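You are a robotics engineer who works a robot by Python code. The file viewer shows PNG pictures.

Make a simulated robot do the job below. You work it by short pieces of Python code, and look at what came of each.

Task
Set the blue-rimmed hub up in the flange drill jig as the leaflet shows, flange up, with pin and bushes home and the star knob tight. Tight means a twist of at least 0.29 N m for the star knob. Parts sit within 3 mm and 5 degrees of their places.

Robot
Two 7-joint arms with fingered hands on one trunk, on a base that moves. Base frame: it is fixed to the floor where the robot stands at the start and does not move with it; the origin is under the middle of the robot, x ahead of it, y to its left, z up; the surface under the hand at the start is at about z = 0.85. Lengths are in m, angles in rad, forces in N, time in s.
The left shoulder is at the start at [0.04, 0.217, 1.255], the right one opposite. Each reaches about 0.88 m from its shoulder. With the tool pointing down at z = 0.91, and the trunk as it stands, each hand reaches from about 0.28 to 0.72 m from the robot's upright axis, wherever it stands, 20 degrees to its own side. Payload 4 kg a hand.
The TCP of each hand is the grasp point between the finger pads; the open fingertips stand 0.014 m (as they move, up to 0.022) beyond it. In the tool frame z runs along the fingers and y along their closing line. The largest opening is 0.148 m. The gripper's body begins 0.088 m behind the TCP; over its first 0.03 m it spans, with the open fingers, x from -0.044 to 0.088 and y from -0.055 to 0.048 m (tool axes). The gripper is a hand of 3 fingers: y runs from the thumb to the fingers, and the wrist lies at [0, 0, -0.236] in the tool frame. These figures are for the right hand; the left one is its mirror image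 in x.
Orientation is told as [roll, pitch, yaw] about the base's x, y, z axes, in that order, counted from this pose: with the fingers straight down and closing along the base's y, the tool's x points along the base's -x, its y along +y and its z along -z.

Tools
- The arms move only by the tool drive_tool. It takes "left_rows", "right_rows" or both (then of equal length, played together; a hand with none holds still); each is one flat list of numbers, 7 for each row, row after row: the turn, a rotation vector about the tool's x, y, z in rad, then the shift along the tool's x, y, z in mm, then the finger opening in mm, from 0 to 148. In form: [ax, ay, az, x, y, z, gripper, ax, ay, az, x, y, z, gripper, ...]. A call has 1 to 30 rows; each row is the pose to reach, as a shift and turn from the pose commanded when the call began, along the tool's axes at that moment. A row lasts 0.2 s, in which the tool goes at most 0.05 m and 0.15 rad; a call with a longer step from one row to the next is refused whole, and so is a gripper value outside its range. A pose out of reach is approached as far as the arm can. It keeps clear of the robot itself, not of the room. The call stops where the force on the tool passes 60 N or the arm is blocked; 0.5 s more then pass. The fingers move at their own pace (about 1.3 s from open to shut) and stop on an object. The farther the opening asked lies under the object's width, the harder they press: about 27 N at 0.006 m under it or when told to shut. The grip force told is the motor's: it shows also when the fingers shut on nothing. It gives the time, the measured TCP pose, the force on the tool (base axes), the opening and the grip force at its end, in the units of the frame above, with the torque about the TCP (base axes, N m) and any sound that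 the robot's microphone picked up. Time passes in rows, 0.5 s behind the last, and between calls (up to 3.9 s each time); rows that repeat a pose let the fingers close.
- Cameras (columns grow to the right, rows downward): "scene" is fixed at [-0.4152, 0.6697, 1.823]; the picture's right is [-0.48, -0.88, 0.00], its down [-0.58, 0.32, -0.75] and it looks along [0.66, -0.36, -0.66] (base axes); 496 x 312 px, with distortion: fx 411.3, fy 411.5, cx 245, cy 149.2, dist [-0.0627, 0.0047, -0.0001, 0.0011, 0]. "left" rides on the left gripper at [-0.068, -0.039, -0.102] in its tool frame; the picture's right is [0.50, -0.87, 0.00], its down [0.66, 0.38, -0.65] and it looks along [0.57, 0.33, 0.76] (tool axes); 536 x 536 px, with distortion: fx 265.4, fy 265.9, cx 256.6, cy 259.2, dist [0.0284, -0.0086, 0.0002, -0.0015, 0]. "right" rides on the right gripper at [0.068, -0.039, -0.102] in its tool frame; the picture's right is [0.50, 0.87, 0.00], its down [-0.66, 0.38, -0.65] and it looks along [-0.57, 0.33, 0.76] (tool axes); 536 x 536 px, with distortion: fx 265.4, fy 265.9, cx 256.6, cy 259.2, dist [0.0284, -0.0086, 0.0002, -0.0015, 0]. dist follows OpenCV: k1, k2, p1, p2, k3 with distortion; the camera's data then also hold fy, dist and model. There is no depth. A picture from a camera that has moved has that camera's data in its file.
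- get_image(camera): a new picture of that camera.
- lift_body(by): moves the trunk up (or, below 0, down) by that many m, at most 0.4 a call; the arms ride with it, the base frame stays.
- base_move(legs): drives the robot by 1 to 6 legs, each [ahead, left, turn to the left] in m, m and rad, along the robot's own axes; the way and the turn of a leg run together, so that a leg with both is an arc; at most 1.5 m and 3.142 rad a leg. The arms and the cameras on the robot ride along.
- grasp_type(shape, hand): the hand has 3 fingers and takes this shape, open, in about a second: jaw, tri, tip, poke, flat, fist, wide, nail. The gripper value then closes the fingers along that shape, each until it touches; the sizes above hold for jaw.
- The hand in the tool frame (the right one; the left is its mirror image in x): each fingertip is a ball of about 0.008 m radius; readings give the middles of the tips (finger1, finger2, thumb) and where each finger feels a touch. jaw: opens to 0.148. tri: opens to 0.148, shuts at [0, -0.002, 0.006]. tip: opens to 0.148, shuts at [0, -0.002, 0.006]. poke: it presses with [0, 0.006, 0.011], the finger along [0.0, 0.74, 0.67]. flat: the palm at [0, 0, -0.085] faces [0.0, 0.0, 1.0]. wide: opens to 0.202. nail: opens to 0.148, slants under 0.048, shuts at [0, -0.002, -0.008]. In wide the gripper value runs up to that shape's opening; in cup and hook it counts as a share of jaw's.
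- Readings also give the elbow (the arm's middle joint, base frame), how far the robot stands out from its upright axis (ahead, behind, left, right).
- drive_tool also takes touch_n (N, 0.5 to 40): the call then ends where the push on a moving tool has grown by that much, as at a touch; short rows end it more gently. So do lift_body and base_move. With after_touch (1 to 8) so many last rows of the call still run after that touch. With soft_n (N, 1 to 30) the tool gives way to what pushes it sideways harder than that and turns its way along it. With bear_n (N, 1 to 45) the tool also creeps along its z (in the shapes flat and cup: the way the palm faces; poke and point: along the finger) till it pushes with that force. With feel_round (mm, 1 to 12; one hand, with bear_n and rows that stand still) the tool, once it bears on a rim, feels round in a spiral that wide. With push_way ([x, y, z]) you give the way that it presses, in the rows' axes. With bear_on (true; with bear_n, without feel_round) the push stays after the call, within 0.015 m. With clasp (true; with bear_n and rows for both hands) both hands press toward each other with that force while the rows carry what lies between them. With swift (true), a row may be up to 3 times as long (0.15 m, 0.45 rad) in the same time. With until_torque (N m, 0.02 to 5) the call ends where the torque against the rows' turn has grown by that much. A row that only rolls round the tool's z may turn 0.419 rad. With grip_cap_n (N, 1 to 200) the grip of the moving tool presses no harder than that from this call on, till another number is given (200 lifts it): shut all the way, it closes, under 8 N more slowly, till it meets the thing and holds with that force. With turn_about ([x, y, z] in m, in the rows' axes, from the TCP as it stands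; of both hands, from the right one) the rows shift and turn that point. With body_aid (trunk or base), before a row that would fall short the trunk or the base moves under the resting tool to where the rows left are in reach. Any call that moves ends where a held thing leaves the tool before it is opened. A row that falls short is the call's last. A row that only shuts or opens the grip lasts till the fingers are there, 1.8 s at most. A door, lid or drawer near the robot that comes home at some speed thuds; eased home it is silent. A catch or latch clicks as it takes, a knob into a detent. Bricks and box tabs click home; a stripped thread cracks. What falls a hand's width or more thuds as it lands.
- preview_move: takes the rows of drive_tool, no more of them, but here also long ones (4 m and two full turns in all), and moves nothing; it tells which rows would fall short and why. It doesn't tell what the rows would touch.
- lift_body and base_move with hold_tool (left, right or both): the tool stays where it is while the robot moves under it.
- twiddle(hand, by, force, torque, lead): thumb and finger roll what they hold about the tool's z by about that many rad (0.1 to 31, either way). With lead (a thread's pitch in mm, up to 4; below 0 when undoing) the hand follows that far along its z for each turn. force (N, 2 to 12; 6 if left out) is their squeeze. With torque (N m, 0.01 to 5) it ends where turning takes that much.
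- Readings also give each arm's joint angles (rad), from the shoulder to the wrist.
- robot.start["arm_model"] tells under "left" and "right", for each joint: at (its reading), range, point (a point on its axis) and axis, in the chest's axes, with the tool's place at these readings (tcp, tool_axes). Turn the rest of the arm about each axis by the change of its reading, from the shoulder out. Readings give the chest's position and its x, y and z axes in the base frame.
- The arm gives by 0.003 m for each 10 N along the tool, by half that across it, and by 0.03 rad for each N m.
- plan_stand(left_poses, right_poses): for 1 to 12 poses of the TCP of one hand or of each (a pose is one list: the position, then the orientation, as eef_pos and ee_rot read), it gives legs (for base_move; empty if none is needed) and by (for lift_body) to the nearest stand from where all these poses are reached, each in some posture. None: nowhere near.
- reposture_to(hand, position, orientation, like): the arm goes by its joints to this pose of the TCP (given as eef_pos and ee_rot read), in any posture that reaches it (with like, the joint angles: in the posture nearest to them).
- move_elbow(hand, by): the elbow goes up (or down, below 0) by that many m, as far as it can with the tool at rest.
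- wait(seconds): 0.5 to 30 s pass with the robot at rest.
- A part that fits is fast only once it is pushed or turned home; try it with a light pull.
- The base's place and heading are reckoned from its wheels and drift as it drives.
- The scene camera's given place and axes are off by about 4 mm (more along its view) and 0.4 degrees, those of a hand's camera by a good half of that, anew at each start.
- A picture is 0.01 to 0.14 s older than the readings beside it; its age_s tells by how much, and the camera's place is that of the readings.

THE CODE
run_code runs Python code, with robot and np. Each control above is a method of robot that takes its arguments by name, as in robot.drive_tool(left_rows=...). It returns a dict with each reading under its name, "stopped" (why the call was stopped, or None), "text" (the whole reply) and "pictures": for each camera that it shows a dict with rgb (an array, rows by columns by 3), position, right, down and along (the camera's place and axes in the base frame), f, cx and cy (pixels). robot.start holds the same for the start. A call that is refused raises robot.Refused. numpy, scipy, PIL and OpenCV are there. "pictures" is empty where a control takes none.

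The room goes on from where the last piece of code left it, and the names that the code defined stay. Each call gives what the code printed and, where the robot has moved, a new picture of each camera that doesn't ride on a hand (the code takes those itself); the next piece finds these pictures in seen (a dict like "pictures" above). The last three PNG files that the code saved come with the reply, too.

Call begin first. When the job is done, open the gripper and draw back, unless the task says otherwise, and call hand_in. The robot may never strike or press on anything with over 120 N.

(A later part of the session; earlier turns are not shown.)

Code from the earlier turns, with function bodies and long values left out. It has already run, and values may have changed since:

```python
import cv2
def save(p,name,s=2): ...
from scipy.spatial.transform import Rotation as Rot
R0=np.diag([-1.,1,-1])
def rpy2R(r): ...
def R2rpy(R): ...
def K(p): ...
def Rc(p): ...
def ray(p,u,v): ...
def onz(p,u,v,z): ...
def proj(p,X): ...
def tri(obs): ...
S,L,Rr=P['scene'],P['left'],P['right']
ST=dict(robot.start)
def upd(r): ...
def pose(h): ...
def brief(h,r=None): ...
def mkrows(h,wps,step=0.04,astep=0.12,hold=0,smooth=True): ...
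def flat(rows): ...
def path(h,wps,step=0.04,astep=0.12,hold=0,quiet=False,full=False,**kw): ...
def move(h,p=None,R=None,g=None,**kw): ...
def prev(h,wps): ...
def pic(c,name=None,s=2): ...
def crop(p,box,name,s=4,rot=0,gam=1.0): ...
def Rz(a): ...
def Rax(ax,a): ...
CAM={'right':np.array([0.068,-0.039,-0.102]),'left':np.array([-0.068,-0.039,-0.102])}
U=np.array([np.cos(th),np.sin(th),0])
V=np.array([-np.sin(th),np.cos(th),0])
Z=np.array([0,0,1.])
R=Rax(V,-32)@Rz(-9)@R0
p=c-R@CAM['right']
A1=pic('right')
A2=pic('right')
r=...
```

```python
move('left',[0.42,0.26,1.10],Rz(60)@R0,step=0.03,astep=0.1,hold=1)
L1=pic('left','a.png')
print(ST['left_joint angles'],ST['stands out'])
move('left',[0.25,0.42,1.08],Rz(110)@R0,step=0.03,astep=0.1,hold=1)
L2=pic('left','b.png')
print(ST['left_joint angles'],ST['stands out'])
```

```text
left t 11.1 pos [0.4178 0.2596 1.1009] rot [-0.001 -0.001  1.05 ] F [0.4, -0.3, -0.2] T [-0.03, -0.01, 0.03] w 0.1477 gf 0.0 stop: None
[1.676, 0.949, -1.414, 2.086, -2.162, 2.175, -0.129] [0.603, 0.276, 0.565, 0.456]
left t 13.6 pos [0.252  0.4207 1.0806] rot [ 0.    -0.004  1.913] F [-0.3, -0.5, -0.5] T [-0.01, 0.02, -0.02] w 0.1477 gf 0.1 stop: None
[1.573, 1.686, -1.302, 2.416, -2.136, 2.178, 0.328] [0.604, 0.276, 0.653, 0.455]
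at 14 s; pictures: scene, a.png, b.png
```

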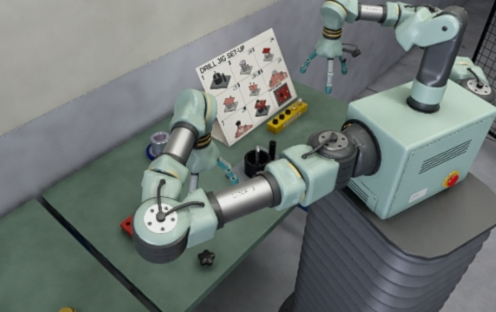

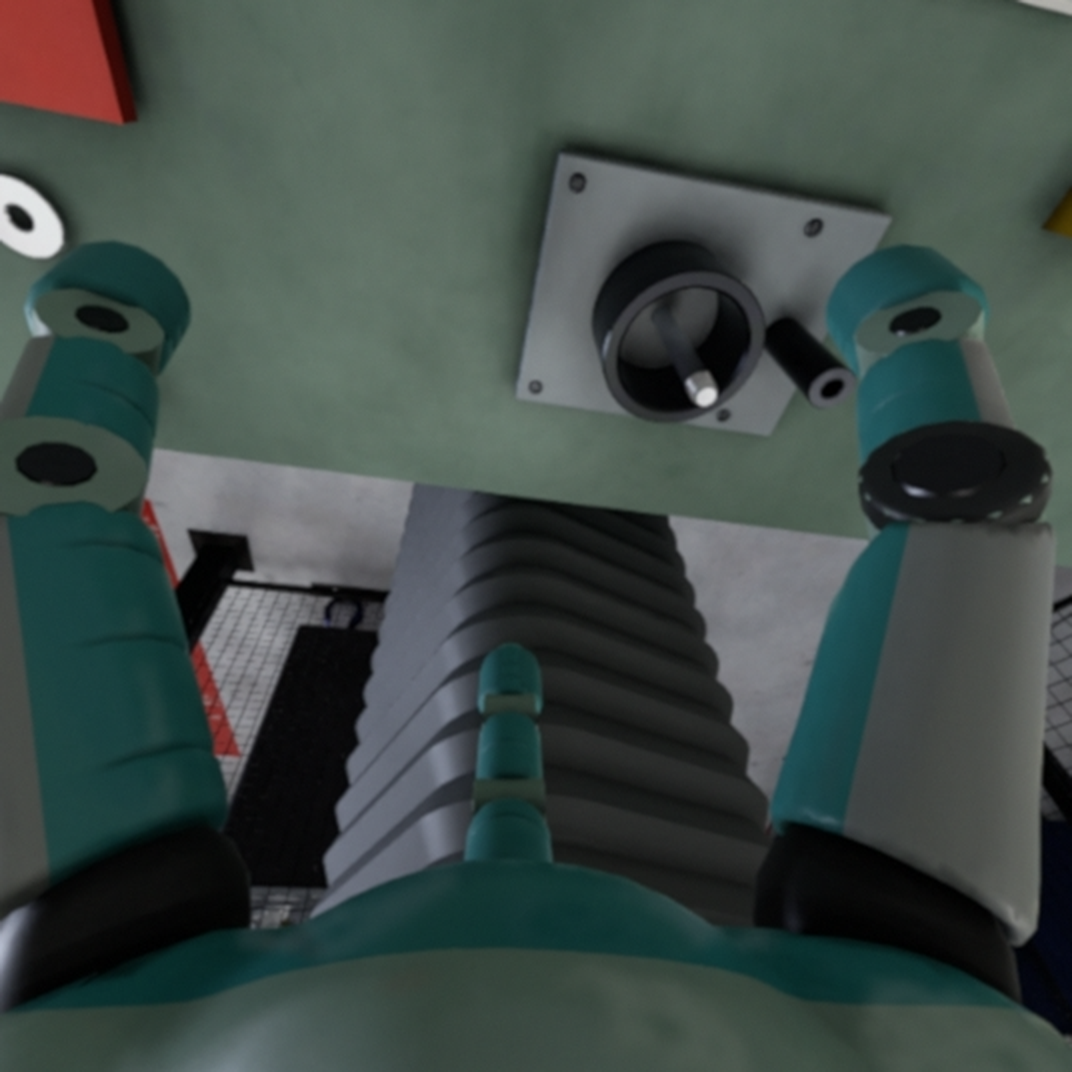

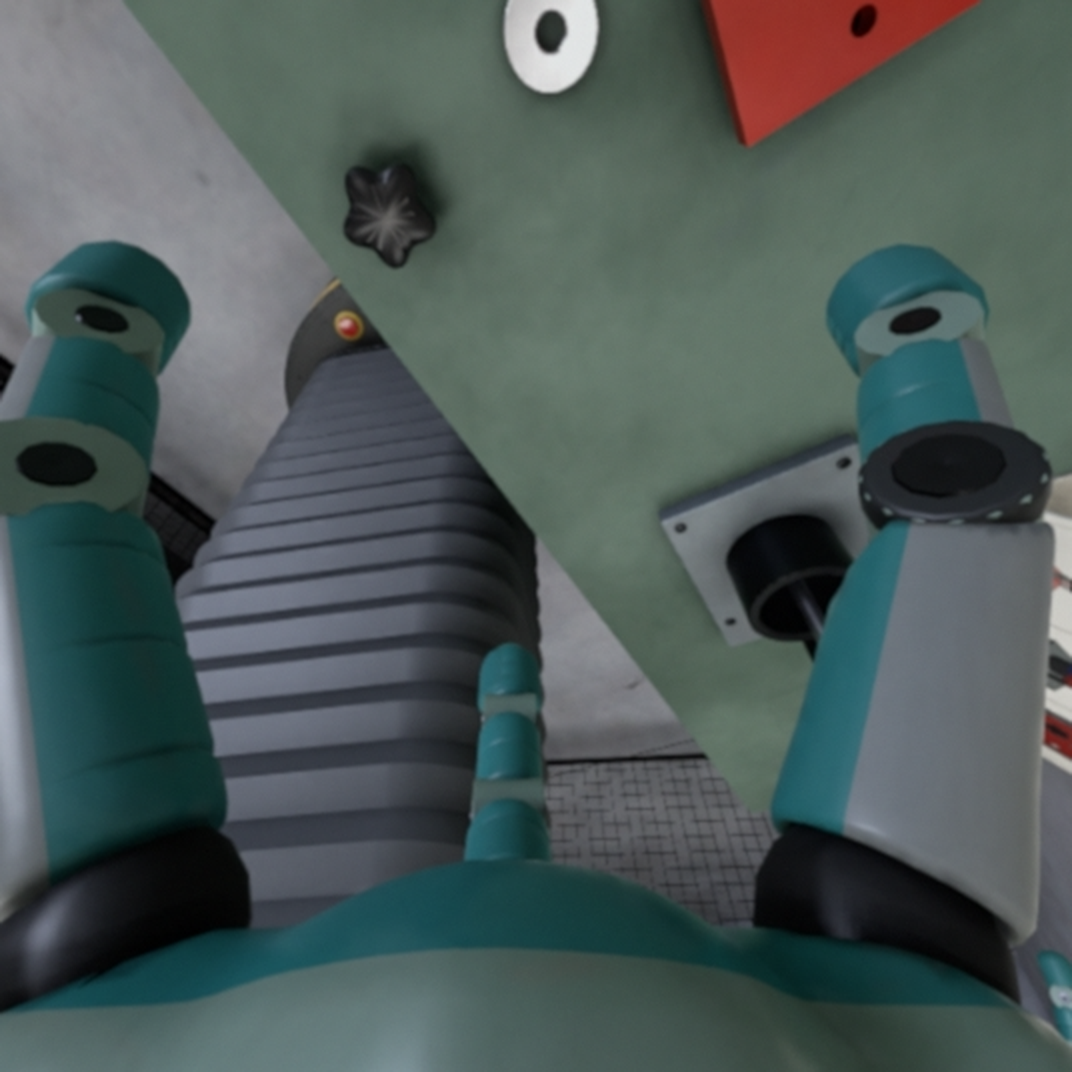

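```python
for n,(p_,u,v) in dict(L2r=(L2,540/2,600/2),L2r2=(L2,542/2,650/2),L2l=(L2,180/2,590/2),L1r=(L1,750/2,770/2),L1l=(L1,335/2,820/2),S=(S,915/3,650/3)).items():
    o,d=ray(p_,u,v); dh=d[:2]/np.linalg.norm(d[:2]); nrm=np.array([-dh[1],dh[0]]); off=o[:2]@nrm
    if off<0: nrm=-nrm; off=-off
    print(n,'normal az',np.degrees(np.arctan2(nrm[1],nrm[0])).round(1),'support',off.round(3))
e=[onz(L1,155/2,449/2,0.85),onz(L1,865/2,539/2,0.85),onz(L2,125/2,0,0.85),onz(L2,760/2,812/2,0.85)]
for x in e: print(x,x@U,x@V)
print('stud',tri([(L,820/2,243/2),(Rr,828/2,410/2),(L1,705/2,396/2)]))
print('post',tri([(L,962/2,76/2),(Rr,716/2,379/2),(L1,832/2,388/2)]))
print('washer',tri([(L,440/2,535/2),(L1,19/2,216/2),(L2,551/2,31/2)]))
print('knob',tri([(L,528/2,583/2),(L2,388/2,220/2)]))
print('jig corner',tri([(L,586/2,232/2),(L1,560/2,153/2)]),tri([(L,718/2,361/2),(L1,517/2,398/2),(L2,661/2,518/2)]))
print('plate corner',tri([(L,435/2,464/2),(L1,122/2,124/2),(L2,749/2,146/2)]))
```

```text
L2r normal az -6.6 support 0.207
L2r2 normal az -6.6 support 0.207
L2l normal az 130.2 support 0.21
L1r normal az -36.2 support 0.215
L1l normal az 103.0 support 0.182
S normal az 48.3 support 0.224
[0.1455 0.4224 0.85  ] 0.2871904332698135 0.34216306594990137
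[ 0.359  -0.1418  0.85  ] 0.2843689430495264 -0.2610136254672635
[0.1005 0.5473 0.85  ] 0.2899352793138617 0.4749095257776373
[ 0.4817 -0.4265  0.85  ] 0.29690445263515775 -0.5707640324253055
stud (array([0.4262, 0.1565, 0.9661]), [0.0028, 0.0003, 0.0026])
post (array([0.4551, 0.0821, 0.939 ]), [0.0012, 0.0005, 0.0008])
washer (array([0.2838, 0.5045, 0.8552]), [0.0005, 0.0007, 0.0004])
knob (array([0.1927, 0.4506, 0.8742]), [0.0014, 0.0014])
jig corner (array([0.4638, 0.2565, 0.8584]), [0.0003, 0.0003]) (array([0.3309, 0.206 , 0.8604]), [0.0006, 0.0022, 0.0028])
plate corner (array([0.3683, 0.4482, 0.8756]), [0.0016, 0.0018, 0.0011])
at 14 s; pictures: none, as the robot has not moved
```

```python
move('left',[0.42,0.44,1.12],Rz(110)@R0,step=0.03,astep=0.1,hold=1)
r=upd(robot.base_move(legs=[[0.03,0,0]])); print(r['text'])
r=upd(robot.lift_body(by=-0.05)); print(r['text'])
for y in [110,150,200,230]:
    print(y); prev('left',[([0.62,0.40,1.05],Rz(y)@R0,None),([0.677,0.40,1.0],None,None),([0.677,0.40,0.90],None,None)])
```

```text
left t 15.6 pos [0.4173 0.4423 1.1199] rot [0.    0.005 1.925] F [0.1, -0.1, 0.0] T [0.0, -0.01, 0.01] w 0.1477 gf 0.1 stop: None
time_s: 17.3
left_eef_pos: [0.4475, 0.4418, 1.1201]
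left_ee_rot: [0.002, 0.006, 1.922]
left_ft_force: [0.1, -0.8, -0.3]
left_torque: [-0.04, -0.02, 0.02]
left_width: 0.1477
left_gripper_force: 0.1
left_shape: jaw
left_fingertips: [[-0.0708, 0.041, 0.0061], [0.0702, 0.0414, 0.0063], [-0.0005, -0.0818, 0.0062]]
left_joint angles: [1.627, 1.278, -1.299, 1.827, -2.372, 2.389, 0.017]
left_elbow: [0.2044, 0.5592, 1.2718]
right_eef_pos: [0.5494, -0.1579, 1.0894]
right_ee_rot: [0.001, -0.002, -0.002]
right_ft_force: [-0.1, -0.5, 0.6]
right_torque: [0.03, 0.01, 0.02]
right_width: 0.1482
right_gripper_force: 0.1
right_shape: jaw
right_fingertips: [[0.0711, 0.0413, 0.0053], [-0.0708, 0.0415, 0.0062], [-0.0001, -0.081, 0.0056]]
right_joint angles: [1.712, 0.579, -1.55, 1.663, -2.126, 2.026, 1.986]
right_elbow: [0.3883, -0.3929, 1.3028]
trunk travel left (down, up): [-0.425, 0.081]
robot x, y, heading: [0.0301, 0.0012, 0.001]
stands out: [0.602, 0.276, 0.629, 0.456]
chest position: [0.0351, 0.0011, 1.2553]
chest axes: [[1.0, 0.0001, -0.0039], [-0.0001, 1.0, -0.0011], [0.0039, 0.0011, 1.0]]
time_s: 18.7
left_eef_pos: [0.4473, 0.4409, 1.0697]
left_ee_rot: [-0.002, 0.004, 1.924]
left_ft_force: [0.3, 0.2, -0.1]
left_torque: [-0.02, 0.01, -0.03]
left_width: 0.1477
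left_gripper_force: 0.0
left_shape: jaw
left_fingertips: [[-0.0708, 0.041, 0.0061], [0.0702, 0.0414, 0.0063], [-0.0005, -0.0818, 0.0062]]
left_joint angles: [1.614, 1.278, -1.288, 1.826, -2.377, 2.393, 0.014]
left_elbow: [0.2033, 0.5572, 1.2207]
right_eef_pos: [0.5482, -0.1596, 1.0406]
right_ee_rot: [0.001, -0.002, 0.0]
right_ft_force: [-0.5, -0.6, -0.1]
right_torque: [0.0, -0.01, 0.01]
right_width: 0.1482
right_gripper_force: 0.0
right_shape: jaw
right_fingertips: [[0.0711, 0.0413, 0.0053], [-0.0708, 0.0415, 0.0062], [-0.0001, -0.081, 0.0056]]
right_joint angles: [1.709, 0.579, -1.548, 1.662, -2.129, 2.026, 1.983]
right_elbow: [0.3877, -0.3948, 1.2502]
trunk travel left (down, up): [-0.375, 0.131]
robot x, y, heading: [0.0299, 0.0012, 0.001]
stands out: [0.602, 0.276, 0.628, 0.456]
chest position: [0.0342, 0.0011, 1.2053]
chest axes: [[1.0, 0.0001, -0.0039], [-0.0001, 1.0, -0.0011], [0.0039, 0.0011, 1.0]]
110
every row is in reach
left fingertips at the last pose, as now bent (base frame): [[0.615, 0.453, 0.893], [0.663, 0.319, 0.893], [0.755, 0.428, 0.893]]
150
every row is in reach
left fingertips at the last pose, as now bent (base frame): [[0.596, 0.4, 0.893], [0.719, 0.329, 0.893], [0.719, 0.471, 0.893]]
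200
every row is in reach
left fingertips at the last pose, as now bent (base frame): [[0.625, 0.337, 0.893], [0.758, 0.386, 0.893], [0.65, 0.477, 0.893]]
230
every row is in reach
left fingertips at the last pose, as now bent (base frame): [[0.663, 0.319, 0.893], [0.755, 0.428, 0.893], [0.615, 0.453, 0.893]]
at 19 s; pictures: scene
```

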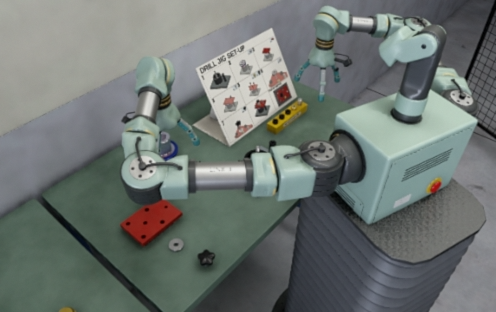

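```python
def viewpose(h,X,yaw,d=0.25,ang=22,tilt=0):
    # target seen at 'ang' degrees from the tool's z, at distance d
    R=Rz(yaw)@R0
    hd=np.array([-0.866 if h=='right' else 0.866,0.5,0])
    if tilt:
        w=R@hd; R=Rax(np.cross(w,Z),tilt)@R
    dt=hd*np.sin(np.radians(ang))+np.array([0,0,np.cos(np.radians(ang))])
    return np.array(X)-R@(CAM[h]+d*dt),R
IM={}
def look(h,X,yaw,key,d=0.25,ang=22,tilt=0,name=None,**kw):
    p,R=viewpose(h,X,yaw,d,ang,tilt)
    move(h,p,R,step=0.03,astep=0.11,hold=2,**kw)
    IM[key]=pic(h,name); IM[key]['tp'],IM[key]['tR']=pose(h); IM[key]['h']=h
    return IM[key]
PL=np.array([0.39,0.54,0.876])
look('left',PL,110,'pl1',d=0.25,name='a.png')
look('left',PL,200,'pl2',d=0.25,name='b.png')
look('left',[0.677,0.40,0.89],215,'h1',d=0.27,ang=32,name='c.png')
print(ST['left_joint angles'])
```

```text
left t 20.3 pos [0.394  0.5548 1.0033] rot [0.    0.004 1.924] F [0.3, -0.2, 0.2] T [-0.02, 0.02, 0.01] w 0.1477 gf 0.0 stop: None
left t 23.8 pos [0.3742 0.5424 1.0073] rot [ 0.001 -0.006 -2.791] F [-0.4, 0.0, 0.1] T [-0.01, -0.03, 0.0] w 0.1477 gf 0.1 stop: None
left t 26.7 pos [0.612  0.395  1.0166] rot [-0.005  0.    -2.538] F [0.3, 0.2, 0.4] T [0.0, 0.01, -0.05] w 0.1477 gf 0.0 stop: None
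[1.527, 0.822, -1.316, 1.208, -2.464, 2.206, 1.763]
at 27 s; pictures: scene, a.png, b.png, c.png
```

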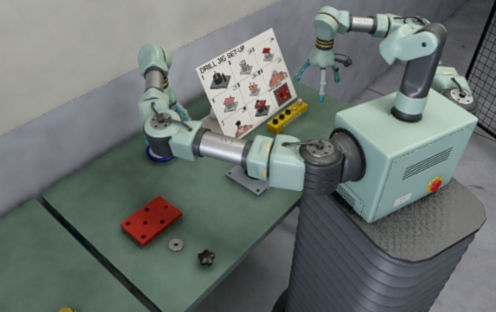

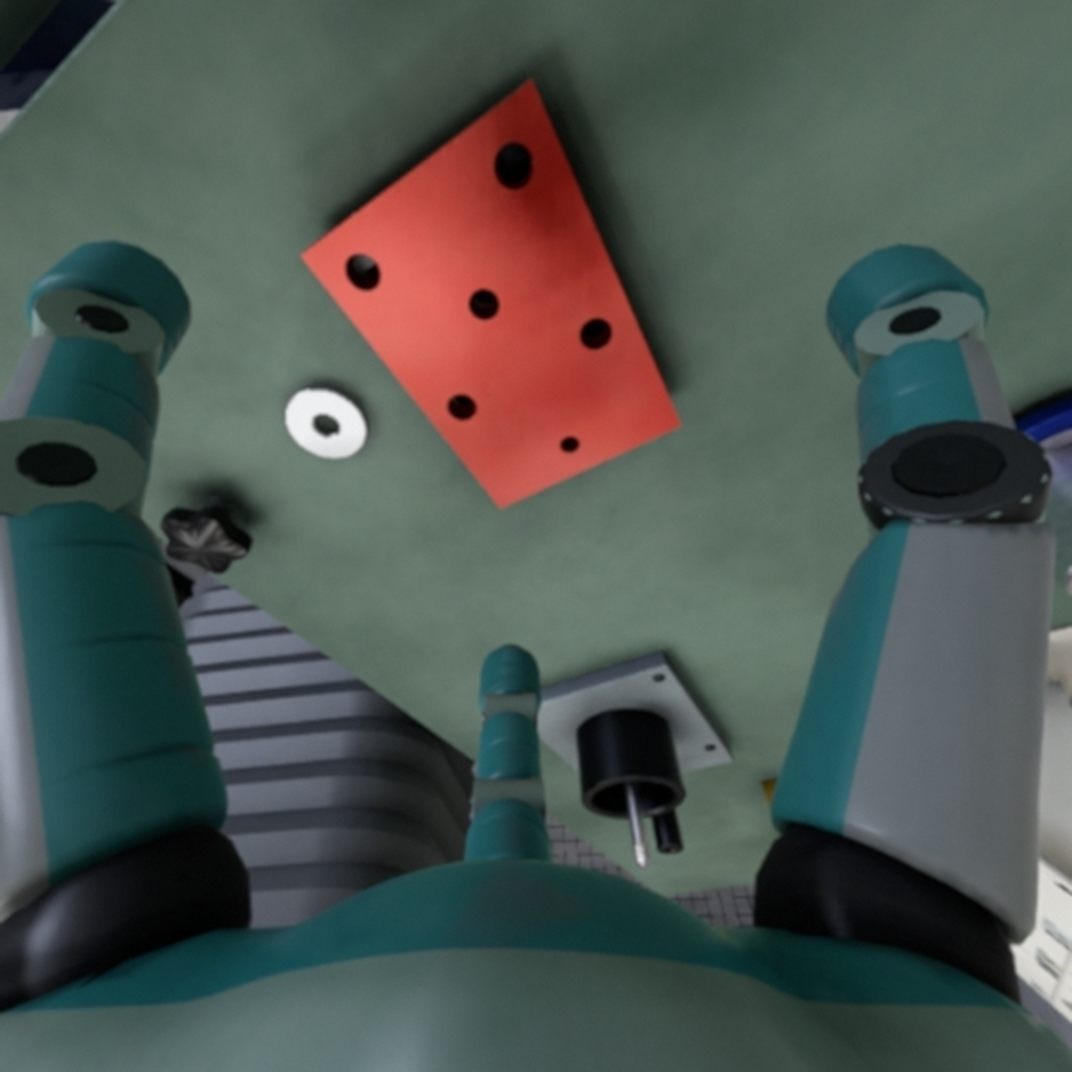

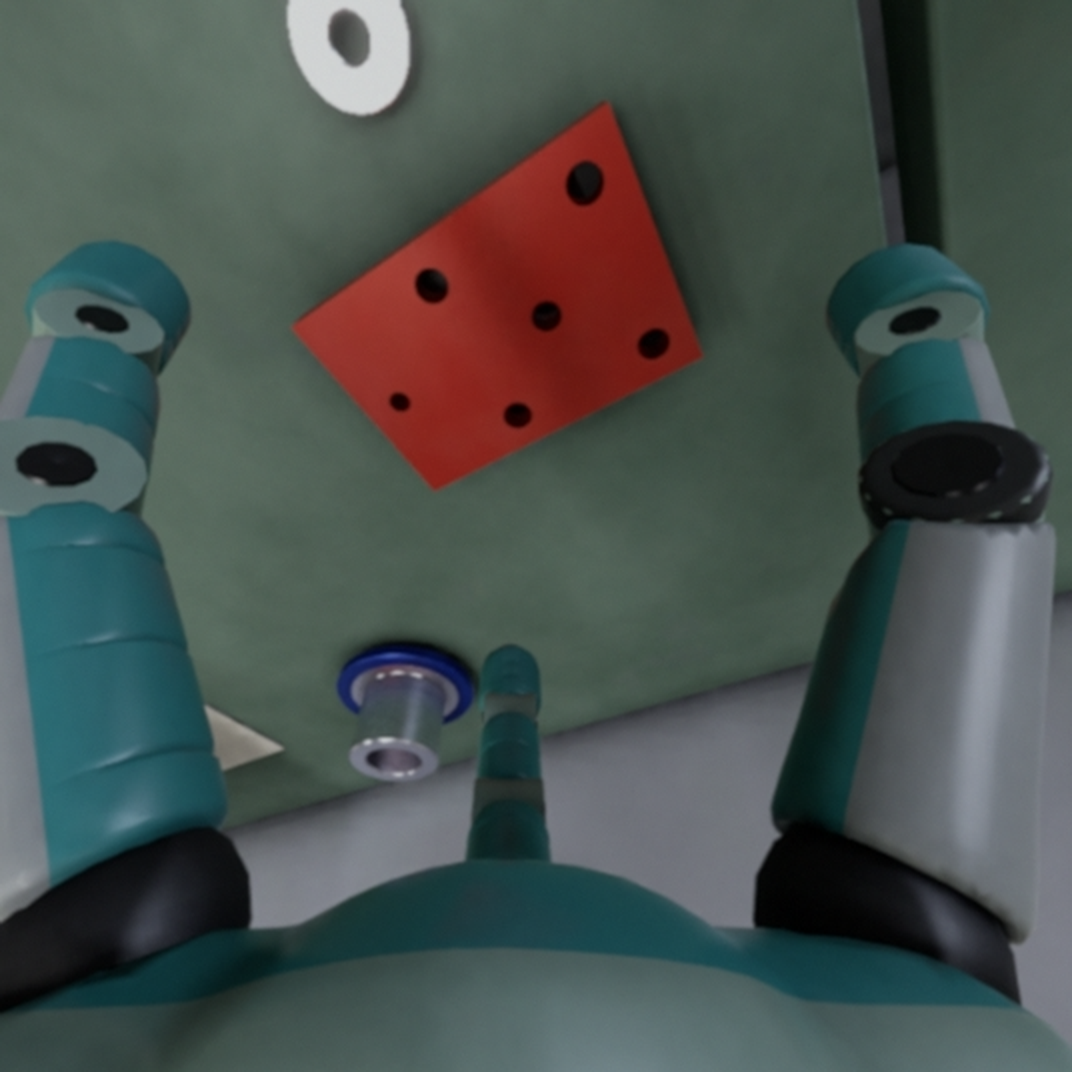

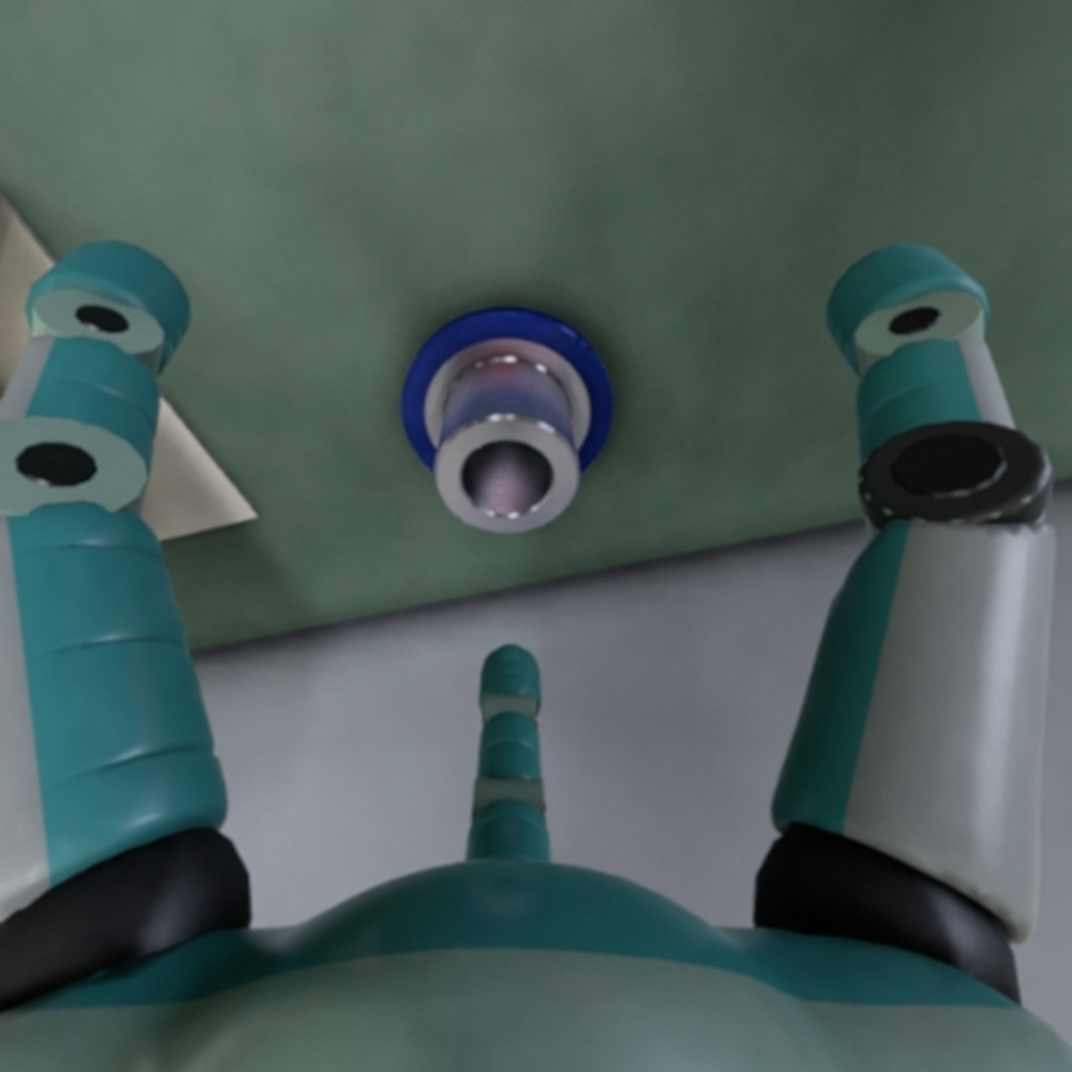

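```python
from scipy.optimize import least_squares
from scipy.ndimage import map_coordinates
def sample(img,uv): return map_coordinates(img,[uv[:,1],uv[:,0]],order=1,mode='nearest')
def blob(p,u,v,r=14,ch=0,dark=True):
    img=p['rgb'].astype(float); img=img[:,:,ch] if ch is not None else img.mean(2)
    for it in range(3):
        an=np.linspace(0,2*np.pi,48,endpoint=False); pts=[]
        rs=np.arange(0,r,0.1)
        for a in an:
            uv=np.c_[u+rs*np.cos(a),v+rs*np.sin(a)]; s=sample(img,uv)
            lo=s[:len(s)//3].min() if dark else s[:len(s)//3].max(); hi=s[-10:].mean()
            t=(lo+hi)/2
            idx=np.where((s<t) if dark else (s>t))[0]
            if len(idx): pts.append(uv[idx[-1]])
        e=cv2.fitEllipse(np.array(pts,np.float32)); u,v=e[0]
    return u,v,np.array(pts)
def circ_on_z(p,pts,z):
    X=np.array([onz(p,u,v,z) for u,v in pts])[:,:2]
    f=lambda q:np.linalg.norm(X-q[:2],axis=1)-q[2]
    s=least_squares(f,np.r_[X.mean(0),0.005],loss='soft_l1',f_scale=0.0003); return s.x
H1=dict(c=(484,304),pin=(570,444),A=(513,165),B=(363,272),C=(596,333),D=(461,407))
H2=dict(c=(547,316),pin=(400,402),A=(654,344),B=(585,183),C=(518,415),D=(432,286))
HP={}
for k in H1:
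    a=blob(IM['pl1'],H1[k][0]/2-.25,H1[k][1]/2-.25,16 if k in 'AB' else 12); b=blob(IM['pl2'],H2[k][0]/2-.25,H2[k][1]/2-.25,16 if k in 'AB' else 12)
    X,e=tri([(IM['pl1'],*a[:2]),(IM['pl2'],*b[:2])]); HP[k]=X
    print(k,X,e,circ_on_z(IM['pl1'],a[2],0.876),circ_on_z(IM['pl2'],b[2],0.876))
C1=[(533,78),(300,257),(502,510),(682,426)]; C2=[(704,356),(609,100),(292,327),(435,490)]
CP=[]
for a,b in zip(C1,C2):
    X,e=tri([(IM['pl1'],a[0]/2-.25,a[1]/2-.25),(IM['pl2'],b[0]/2-.25,b[1]/2-.25)]); print(X,e); CP.append(onz(IM['pl1'],a[0]/2-.25,a[1]/2-.25,0.876))
CP=np.array(CP); print([np.linalg.norm(CP[i]-CP[i-1]) for i in range(4)])
print('hub top',tri([(IM['pl2'],394/2,759/2),(IM['h1'],507/2,476/2)]))
crop(IM['h1'],(180,130,330,290),'a.png',7)
crop(IM['pl2'],(150,300,260,410),'b.png',8)
crop(IM['pl1'],(250,310,390,450),'c.png',7,gam=0.6)
```

```text
c [0.381  0.5568 0.8761] [0.0013, 0.0013] [0.3803 0.5577 0.006 ] [0.3819 0.5557 0.0062]
pin [0.4094 0.4812 0.8757] [0.0009, 0.0009] [0.4089 0.4823 0.0043] [0.4101 0.4805 0.0046]
A [0.4015 0.6023 0.8757] [0.0014, 0.0014] [0.4007 0.6033 0.0067] [0.4023 0.6011 0.0065]
B [0.3355 0.5773 0.8766] [0.0012, 0.0012] [0.3346 0.578  0.0066] [0.3364 0.5763 0.0068]
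C [0.4265 0.536  0.8753] [0.0011, 0.0011] [0.4258 0.5372 0.0065] [0.4271 0.5352 0.0065]
D [0.3604 0.5114 0.8763] [0.0012, 0.0012] [0.3598 0.5122 0.0065] [0.3613 0.5103 0.0065]
[0.4119 0.6248 0.8753] [0.0011, 0.0011]
[0.3135 0.5871 0.8776] [0.0008, 0.0008]
[0.3674 0.4464 0.8773] [0.0001, 0.0001]
[0.4653 0.4827 0.8751] [0.0002, 0.0002]
[np.float64(0.15202469250920395), np.float64(0.10610435651279246), np.float64(0.15248433595061286), np.float64(0.1050080864303353)]
hub top (array([0.677 , 0.3973, 0.9185]), [0.0001, 0.0001])
at 27 s; pictures: a.png, b.png, c.png
```

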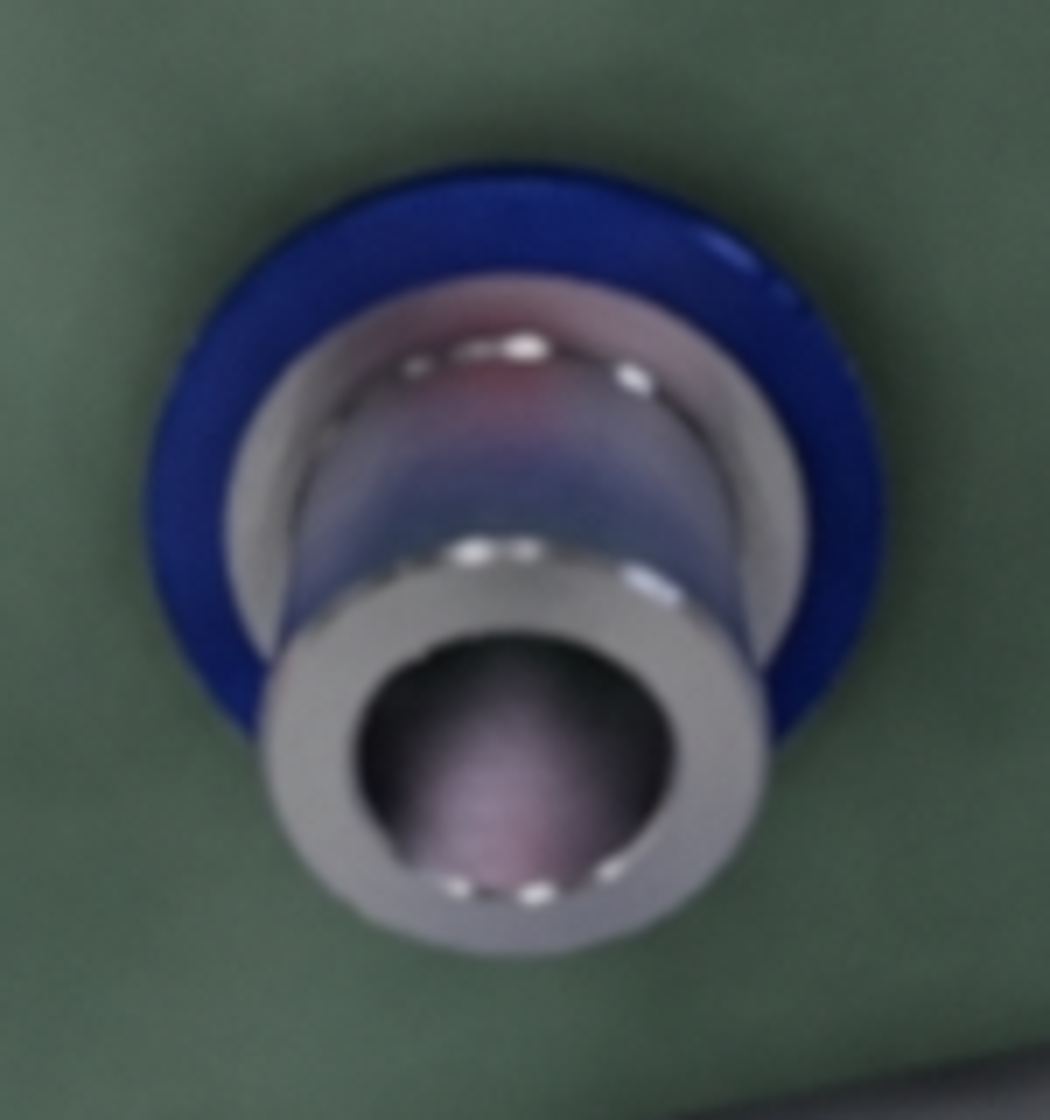

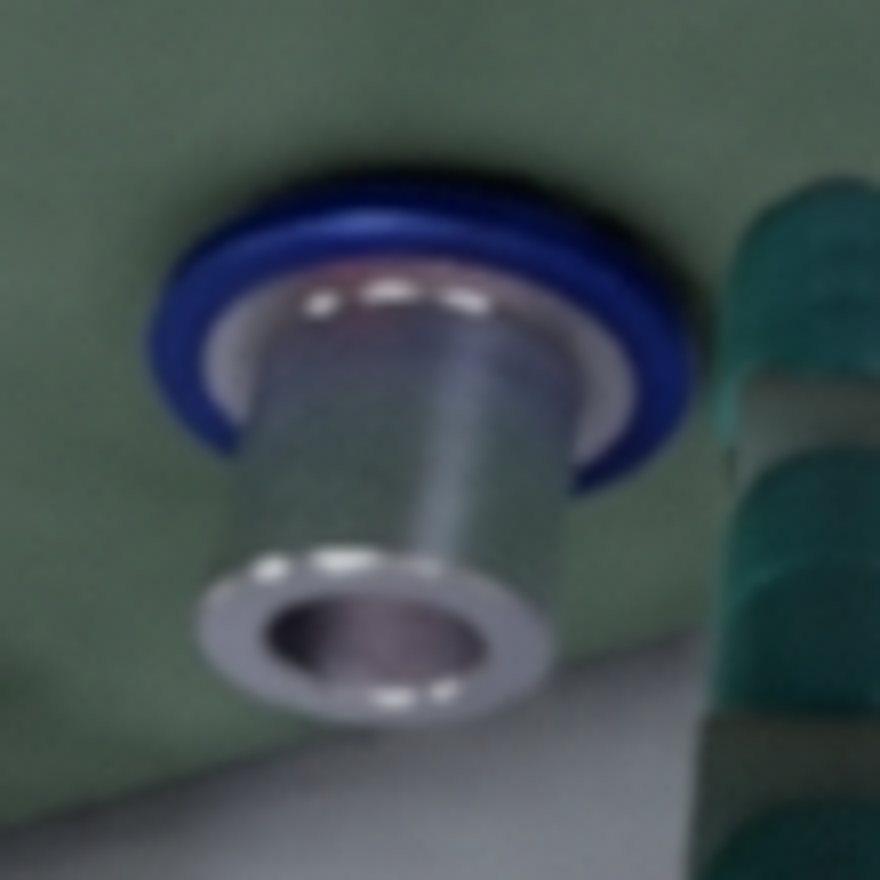

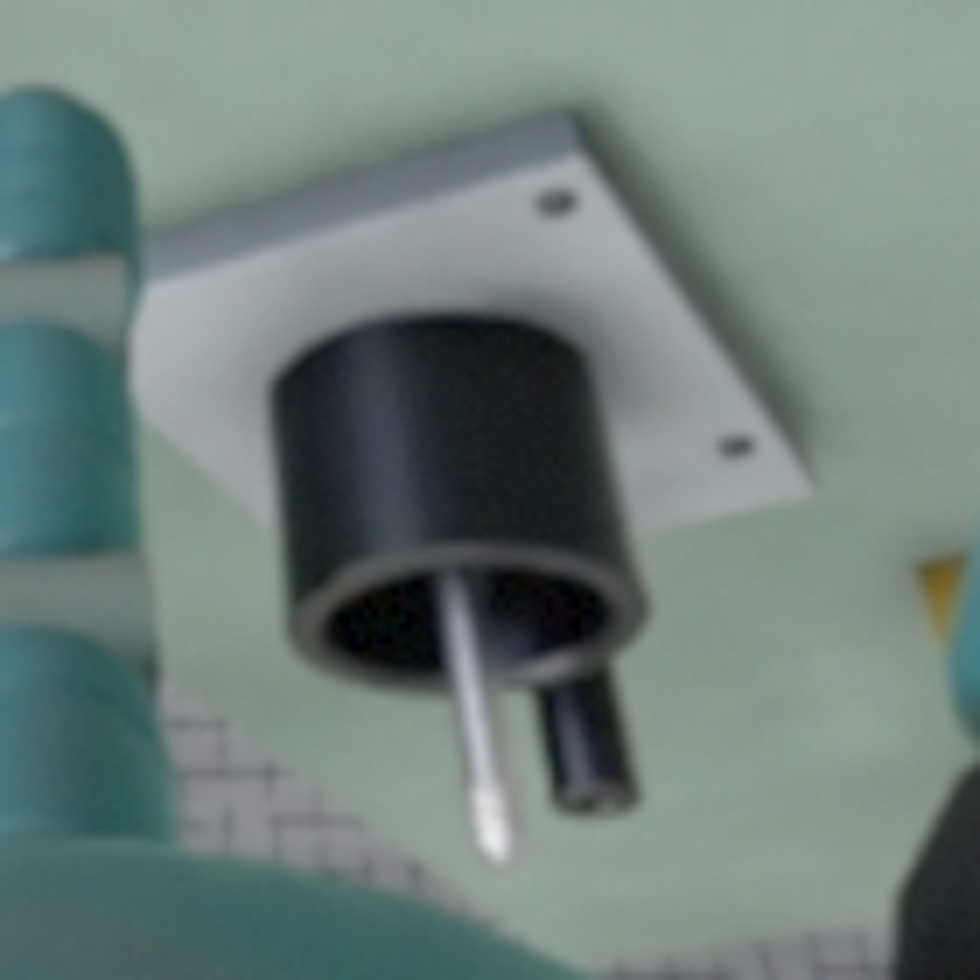

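```python
look('left',[0.677,0.40,0.89],140,'h2',d=0.26,ang=25,name='a.png')
move('left',[0.45,0.52,1.03],Rz(70)@R0,step=0.03,astep=0.11)
look('left',PL,20,'pl3',d=0.25,name='b.png')
look('left',PL,-45,'pl4',d=0.30,ang=40,name='c.png')
print(ST['left_joint angles'])
```

```text
left t 30.5 pos [0.6663 0.4288 1.0246] rot [-0.004  0.009  2.45 ] F [-0.7, -0.2, 0.5] T [-0.02, 0.0, -0.01] w 0.1477 gf 0.0 stop: None
left t 33.5 pos [0.4488 0.5206 1.0298] rot [ 0.009 -0.006  1.215] F [-0.4, -0.6, 0.2] T [-0.03, 0.02, -0.03] w 0.1477 gf 0.0 stop: None
left t 36.5 pos [0.4074 0.5363 1.0078] rot [-0.006 -0.001  0.353] F [-0.3, -1.1, 0.2] T [-0.01, -0.02, -0.02] w 0.1477 gf 0.1 stop: None
left t 39.2 pos [0.4187 0.4294 1.0034] rot [ 0.005 -0.002 -0.79 ] F [0.4, 0.3, -0.8] T [0.0, -0.02, 0.03] w 0.1477 gf 0.1 stop: None
[1.834, 1.367, -1.775, 2.004, -2.14, 1.941, -2.358]
at 39 s; pictures: scene, a.png, b.png, c.png
```

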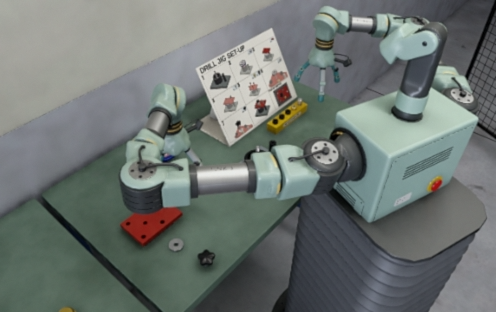

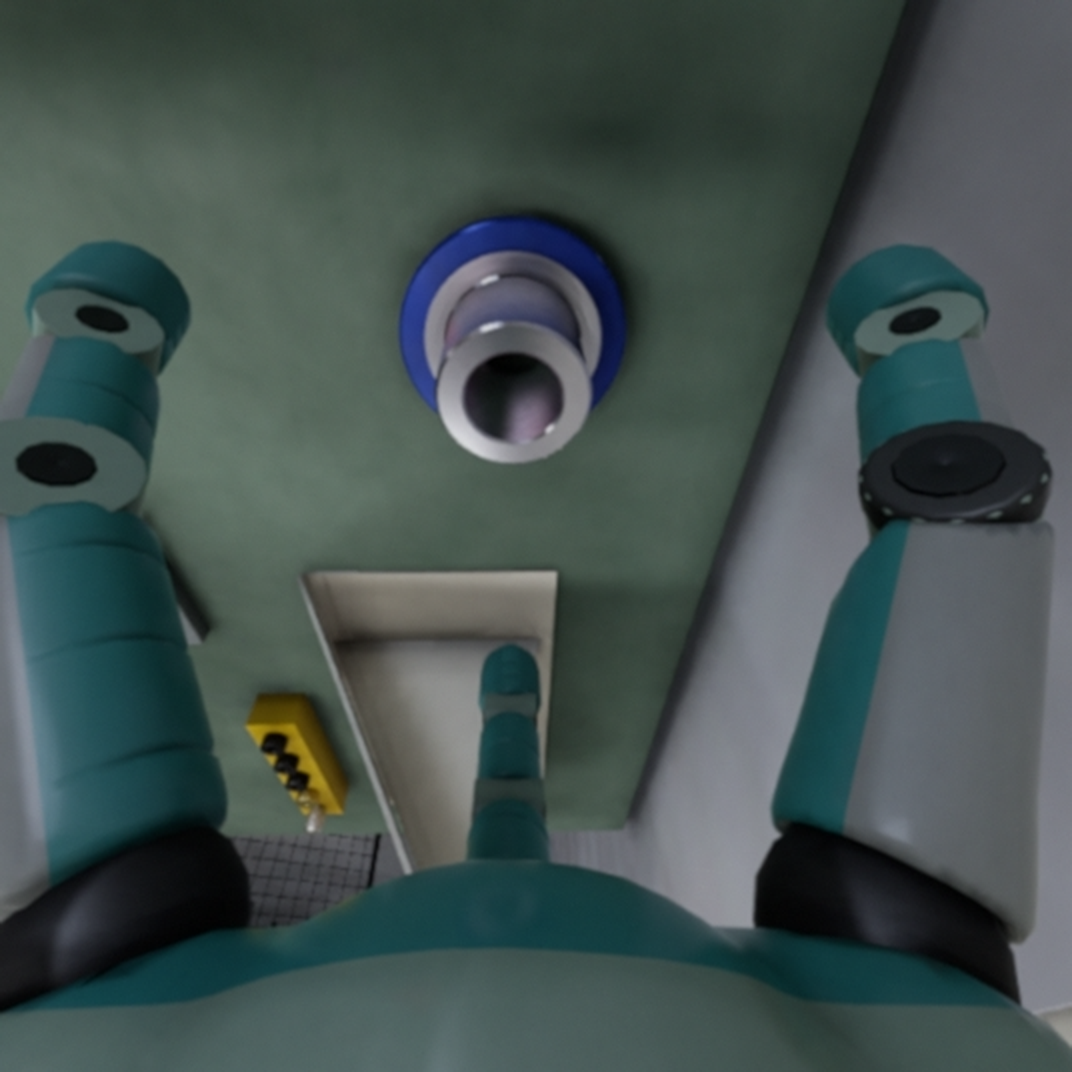

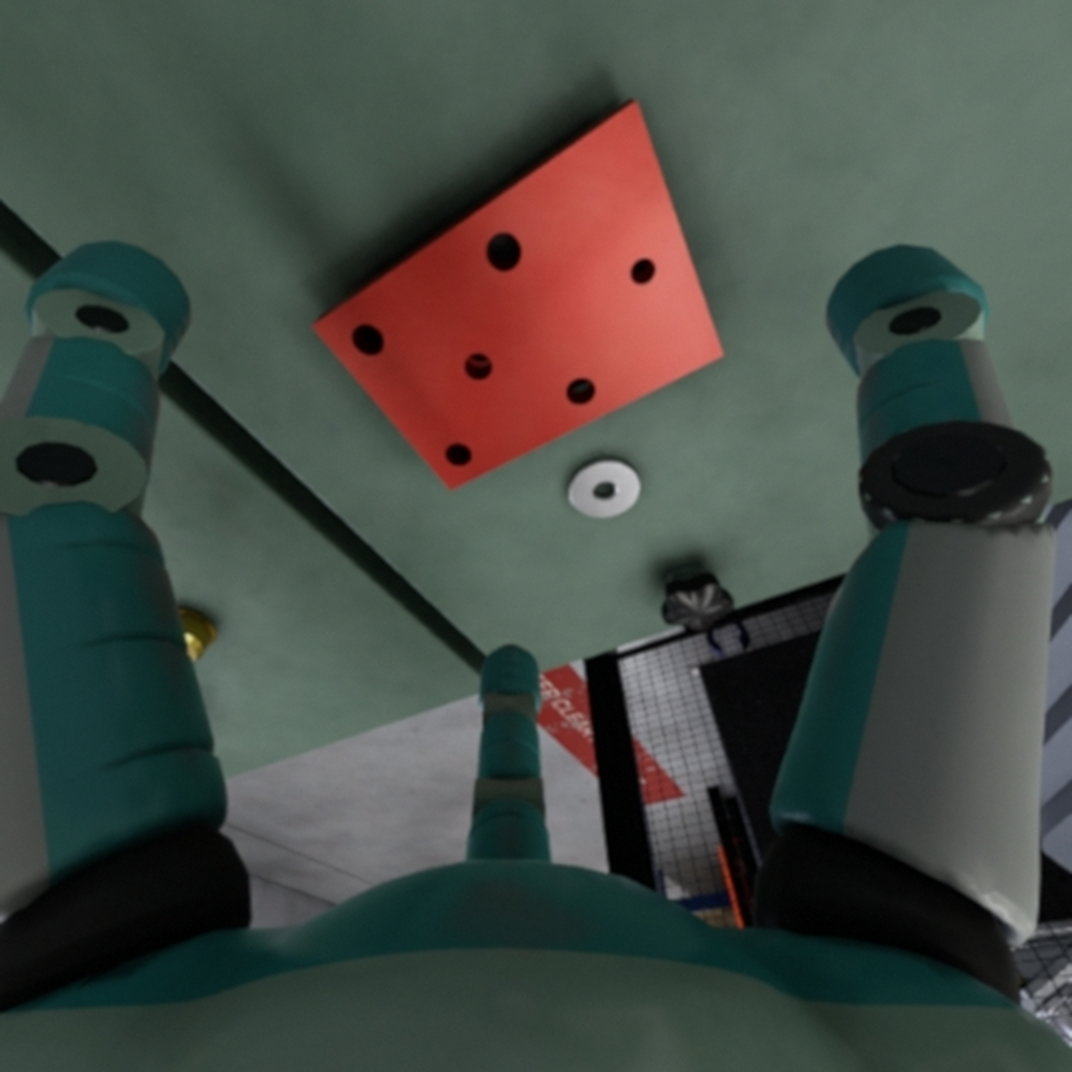

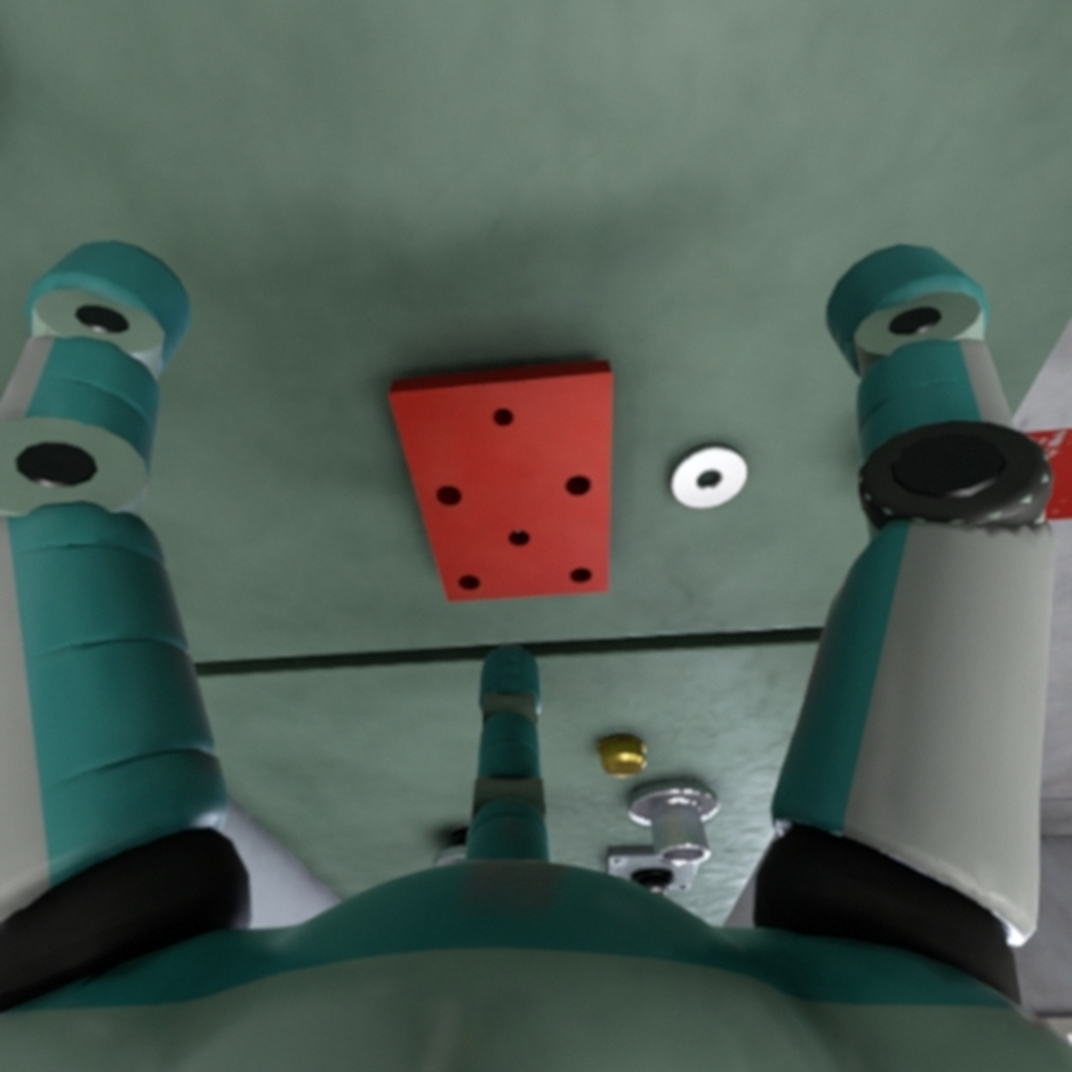

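```python
H3=dict(c=(478,366),pin=(643,271),A=(368,339),B=(458,454),C=(504,251),D=(581,391))
H4=dict(c=(519,538),pin=(503,417),A=(469,582),B=(581,575),C=(449,495),D=(578,485))
OBS={'left':[],'right':[]}
for key,Hh in [('pl1',H1),('pl2',H2),('pl3',H3),('pl4',H4)]:
    for k,(u,v) in Hh.items():
        r=15 if (key in('pl1','pl2') and k in 'AB') else (13 if key!='pl4' else 8.5)
        a=blob(IM[key],u/2-.25,v/2-.25,r)
        OBS['left'].append((key,'p'+k,a[0],a[1]))
for key,(u,v),r in [('pl1',(326,425),12),('pl3',(604,490),10),('pl4',(709,478),10)]:
    a=blob(IM[key],u/2-.25,v/2-.25,r); print(key,a[:2])
CAL={'left':np.zeros(6),'right':np.zeros(6)}
def cal(p,d=None,h=None):
    h=h or p['h']; d=CAL[h] if d is None else d
    R=Rc(p); R2=R@Rot.from_rotvec(d[:3]).as_matrix()
    q=dict(p); q['position']=np.array(p['position'])+R@d[3:6]; q['right'],q['down'],q['along']=R2.T
    return q
def bundle(h,prior=(0.004,0.002),verbose=True):
    obs=OBS[h]; names=sorted({o[1] for o in obs})
    X0=[tri([(IM[o[0]],o[2],o[3]) for o in obs if o[1]==n])[0] for n in names]
    def f(x):
        d=x[:6]; X=x[6:].reshape(-1,3); cs={k:cal(IM[k],d) for k in {o[0] for o in obs}}
        res=[(proj(cs[o[0]],X[names.index(o[1])])[0]-o[2:4])/0.4 for o in obs]
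        return np.r_[np.ravel(res),d[:3]/prior[0],d[3:]/prior[1]]
    s=least_squares(f,np.r_[np.zeros(6),np.ravel(X0)],x_scale=1e-3,loss='soft_l1',f_scale=2)
    res=s.fun[:-6].reshape(-1,2)*0.4
    if verbose:
        for k in sorted({o[0] for o in obs}):
            m=[i for i,o in enumerate(obs) if o[0]==k]; print(k,res[m].mean(0).round(2),res[m].std(0).round(2))
        cov=np.linalg.inv(s.jac.T@s.jac); print('d',s.x[:6],'sd',np.sqrt(np.diag(cov))[:6])
    CAL[h]=s.x[:6]
    return dict(zip(names,s.x[6:].reshape(-1,3)))
PT=bundle('left')
for k,v in PT.items(): print(k,v)
for k in ['pl1','pl2','pl3','pl4']:
    p_=IM[k]; print(p_['tR'].T@(p_['position']-p_['tp']), p_['tR'].T@p_['along'], p_['tR'].T@p_['right'])
```

```text
pl1 (162.4818572998047, 212.1654510498047)
pl3 (301.81903076171875, 244.8475341796875)
pl4 (354.1187438964844, 239.00633239746094)
pl1 [-0.43  0.02] [0.18 0.06]
pl2 [0.25 0.12] [0.08 0.09]
pl3 [ 0.29 -0.15] [0.1  0.06]
pl4 [-0.17  0.01] [0.1  0.06]
d [ 0.0009 -0.0033  0.0105  0.0018 -0.0009 -0.0005] sd [0.003  0.0031 0.0032 0.0009 0.0014 0.0016]
pA [0.4032 0.6039 0.8733]
pB [0.3363 0.5792 0.8736]
pC [0.4275 0.5369 0.8735]
pD [0.3607 0.5125 0.8737]
pc [0.382  0.5581 0.8736]
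ppin [0.4097 0.4818 0.8736]
[-0.07   -0.0386 -0.1015] [0.5673 0.3274 0.7556] [ 0.4989 -0.8666  0.001 ]
[-0.0676 -0.04   -0.0998] [0.5663 0.3279 0.7561] [ 0.5029 -0.8644 -0.0017]
[-0.0685 -0.0362 -0.1005] [0.5651 0.3282 0.757 ] [ 0.5018 -0.8651  0.0006]
[-0.0685 -0.0392 -0.1003] [0.5678 0.3269 0.7554] [ 0.4985 -0.8668  0.0004]
at 39 s; pictures: none, as the robot has not moved
```

```python
print(pose('left')[0],ST['left_ee_rot'],IM['pl4']['position'])
for i in range(3):
    r=robot.get_image(camera='left'); print([k for k in r.keys()], r['pictures']['left']['position'],r['pictures']['left']['along'])
    upd(robot.wait(seconds=0.5)); brief('left')
```

```text
[0.4187 0.4294 1.0034] [0.005, -0.002, -0.79] [0.4386 0.3529 1.1036]
['stopped', 'text', 'taken', 'pictures'] [0.4386 0.3529 1.1036] [-0.1637  0.635  -0.7549]
left t 39.7 pos [0.4187 0.4297 1.0033] rot [ 0.003 -0.002 -0.787] F [0.5, 0.2, 0.1] T [0.02, 0.01, -0.01] w 0.1477 gf 0.0 stop: None
['stopped', 'text', 'taken', 'pictures'] [0.4387 0.3545 1.1035] [-0.164   0.6315 -0.7578]
left t 40.2 pos [0.4186 0.4298 1.0033] rot [ 0.003 -0.004 -0.785] F [1.2, -0.6, 0.4] T [0.03, -0.02, -0.02] w 0.1477 gf 0.1 stop: None
['stopped', 'text', 'taken', 'pictures'] [0.4387 0.3546 1.1035] [-0.1643  0.6313 -0.7578]
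left t 40.7 pos [0.4186 0.4298 1.0033] rot [ 0.003 -0.004 -0.785] F [0.0, -0.3, -0.2] T [-0.02, -0.01, 0.02] w 0.1477 gf 0.0 stop: None
at 41 s; pictures: scene
```

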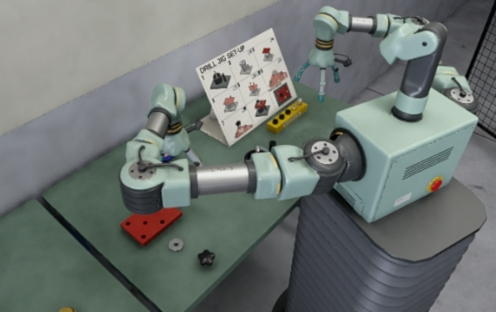

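```python
def snap(h,key,name=None,w=0):
    if w: upd(robot.wait(seconds=w))
    IM[key]=pic(h,name); IM[key]['tp'],IM[key]['tR']=pose(h); IM[key]['h']=h
    return IM[key]
snap('left','pl4b')
for k,(u,v) in H4.items():
    a=blob(IM['pl4'],u/2-.25,v/2-.25,8.5); b=blob(IM['pl4b'],u/2-.25,v/2-.25,8.5)
    print(k,np.array(b[:2])-a[:2],proj(IM['pl4b'],PT['p'+k])[0]-proj(IM['pl4'],PT['p'+k])[0])
p_=IM['pl4b']; print(p_['tR'].T@(p_['position']-p_['tp']), p_['tR'].T@p_['along'], p_['tR'].T@p_['right'])
```

```text
c [-0.3741  0.1059] [0.0413 0.2161]
pin [-0.3234 -0.0538] [ 0.1911 -0.2106]
A [-0.5743  0.1319] [-0.1247  0.3476]
B [-0.4219  0.1818] [0.0996 0.3882]
C [-0.4856 -0.033 ] [-0.0316  0.016 ]
D [-0.3361  0.0884] [0.2204 0.0765]
[-0.0678 -0.0387 -0.1   ] [0.5655 0.3282 0.7565] [ 0.5011 -0.8654  0.0008]
at 41 s; pictures: none, as the robot has not moved
```

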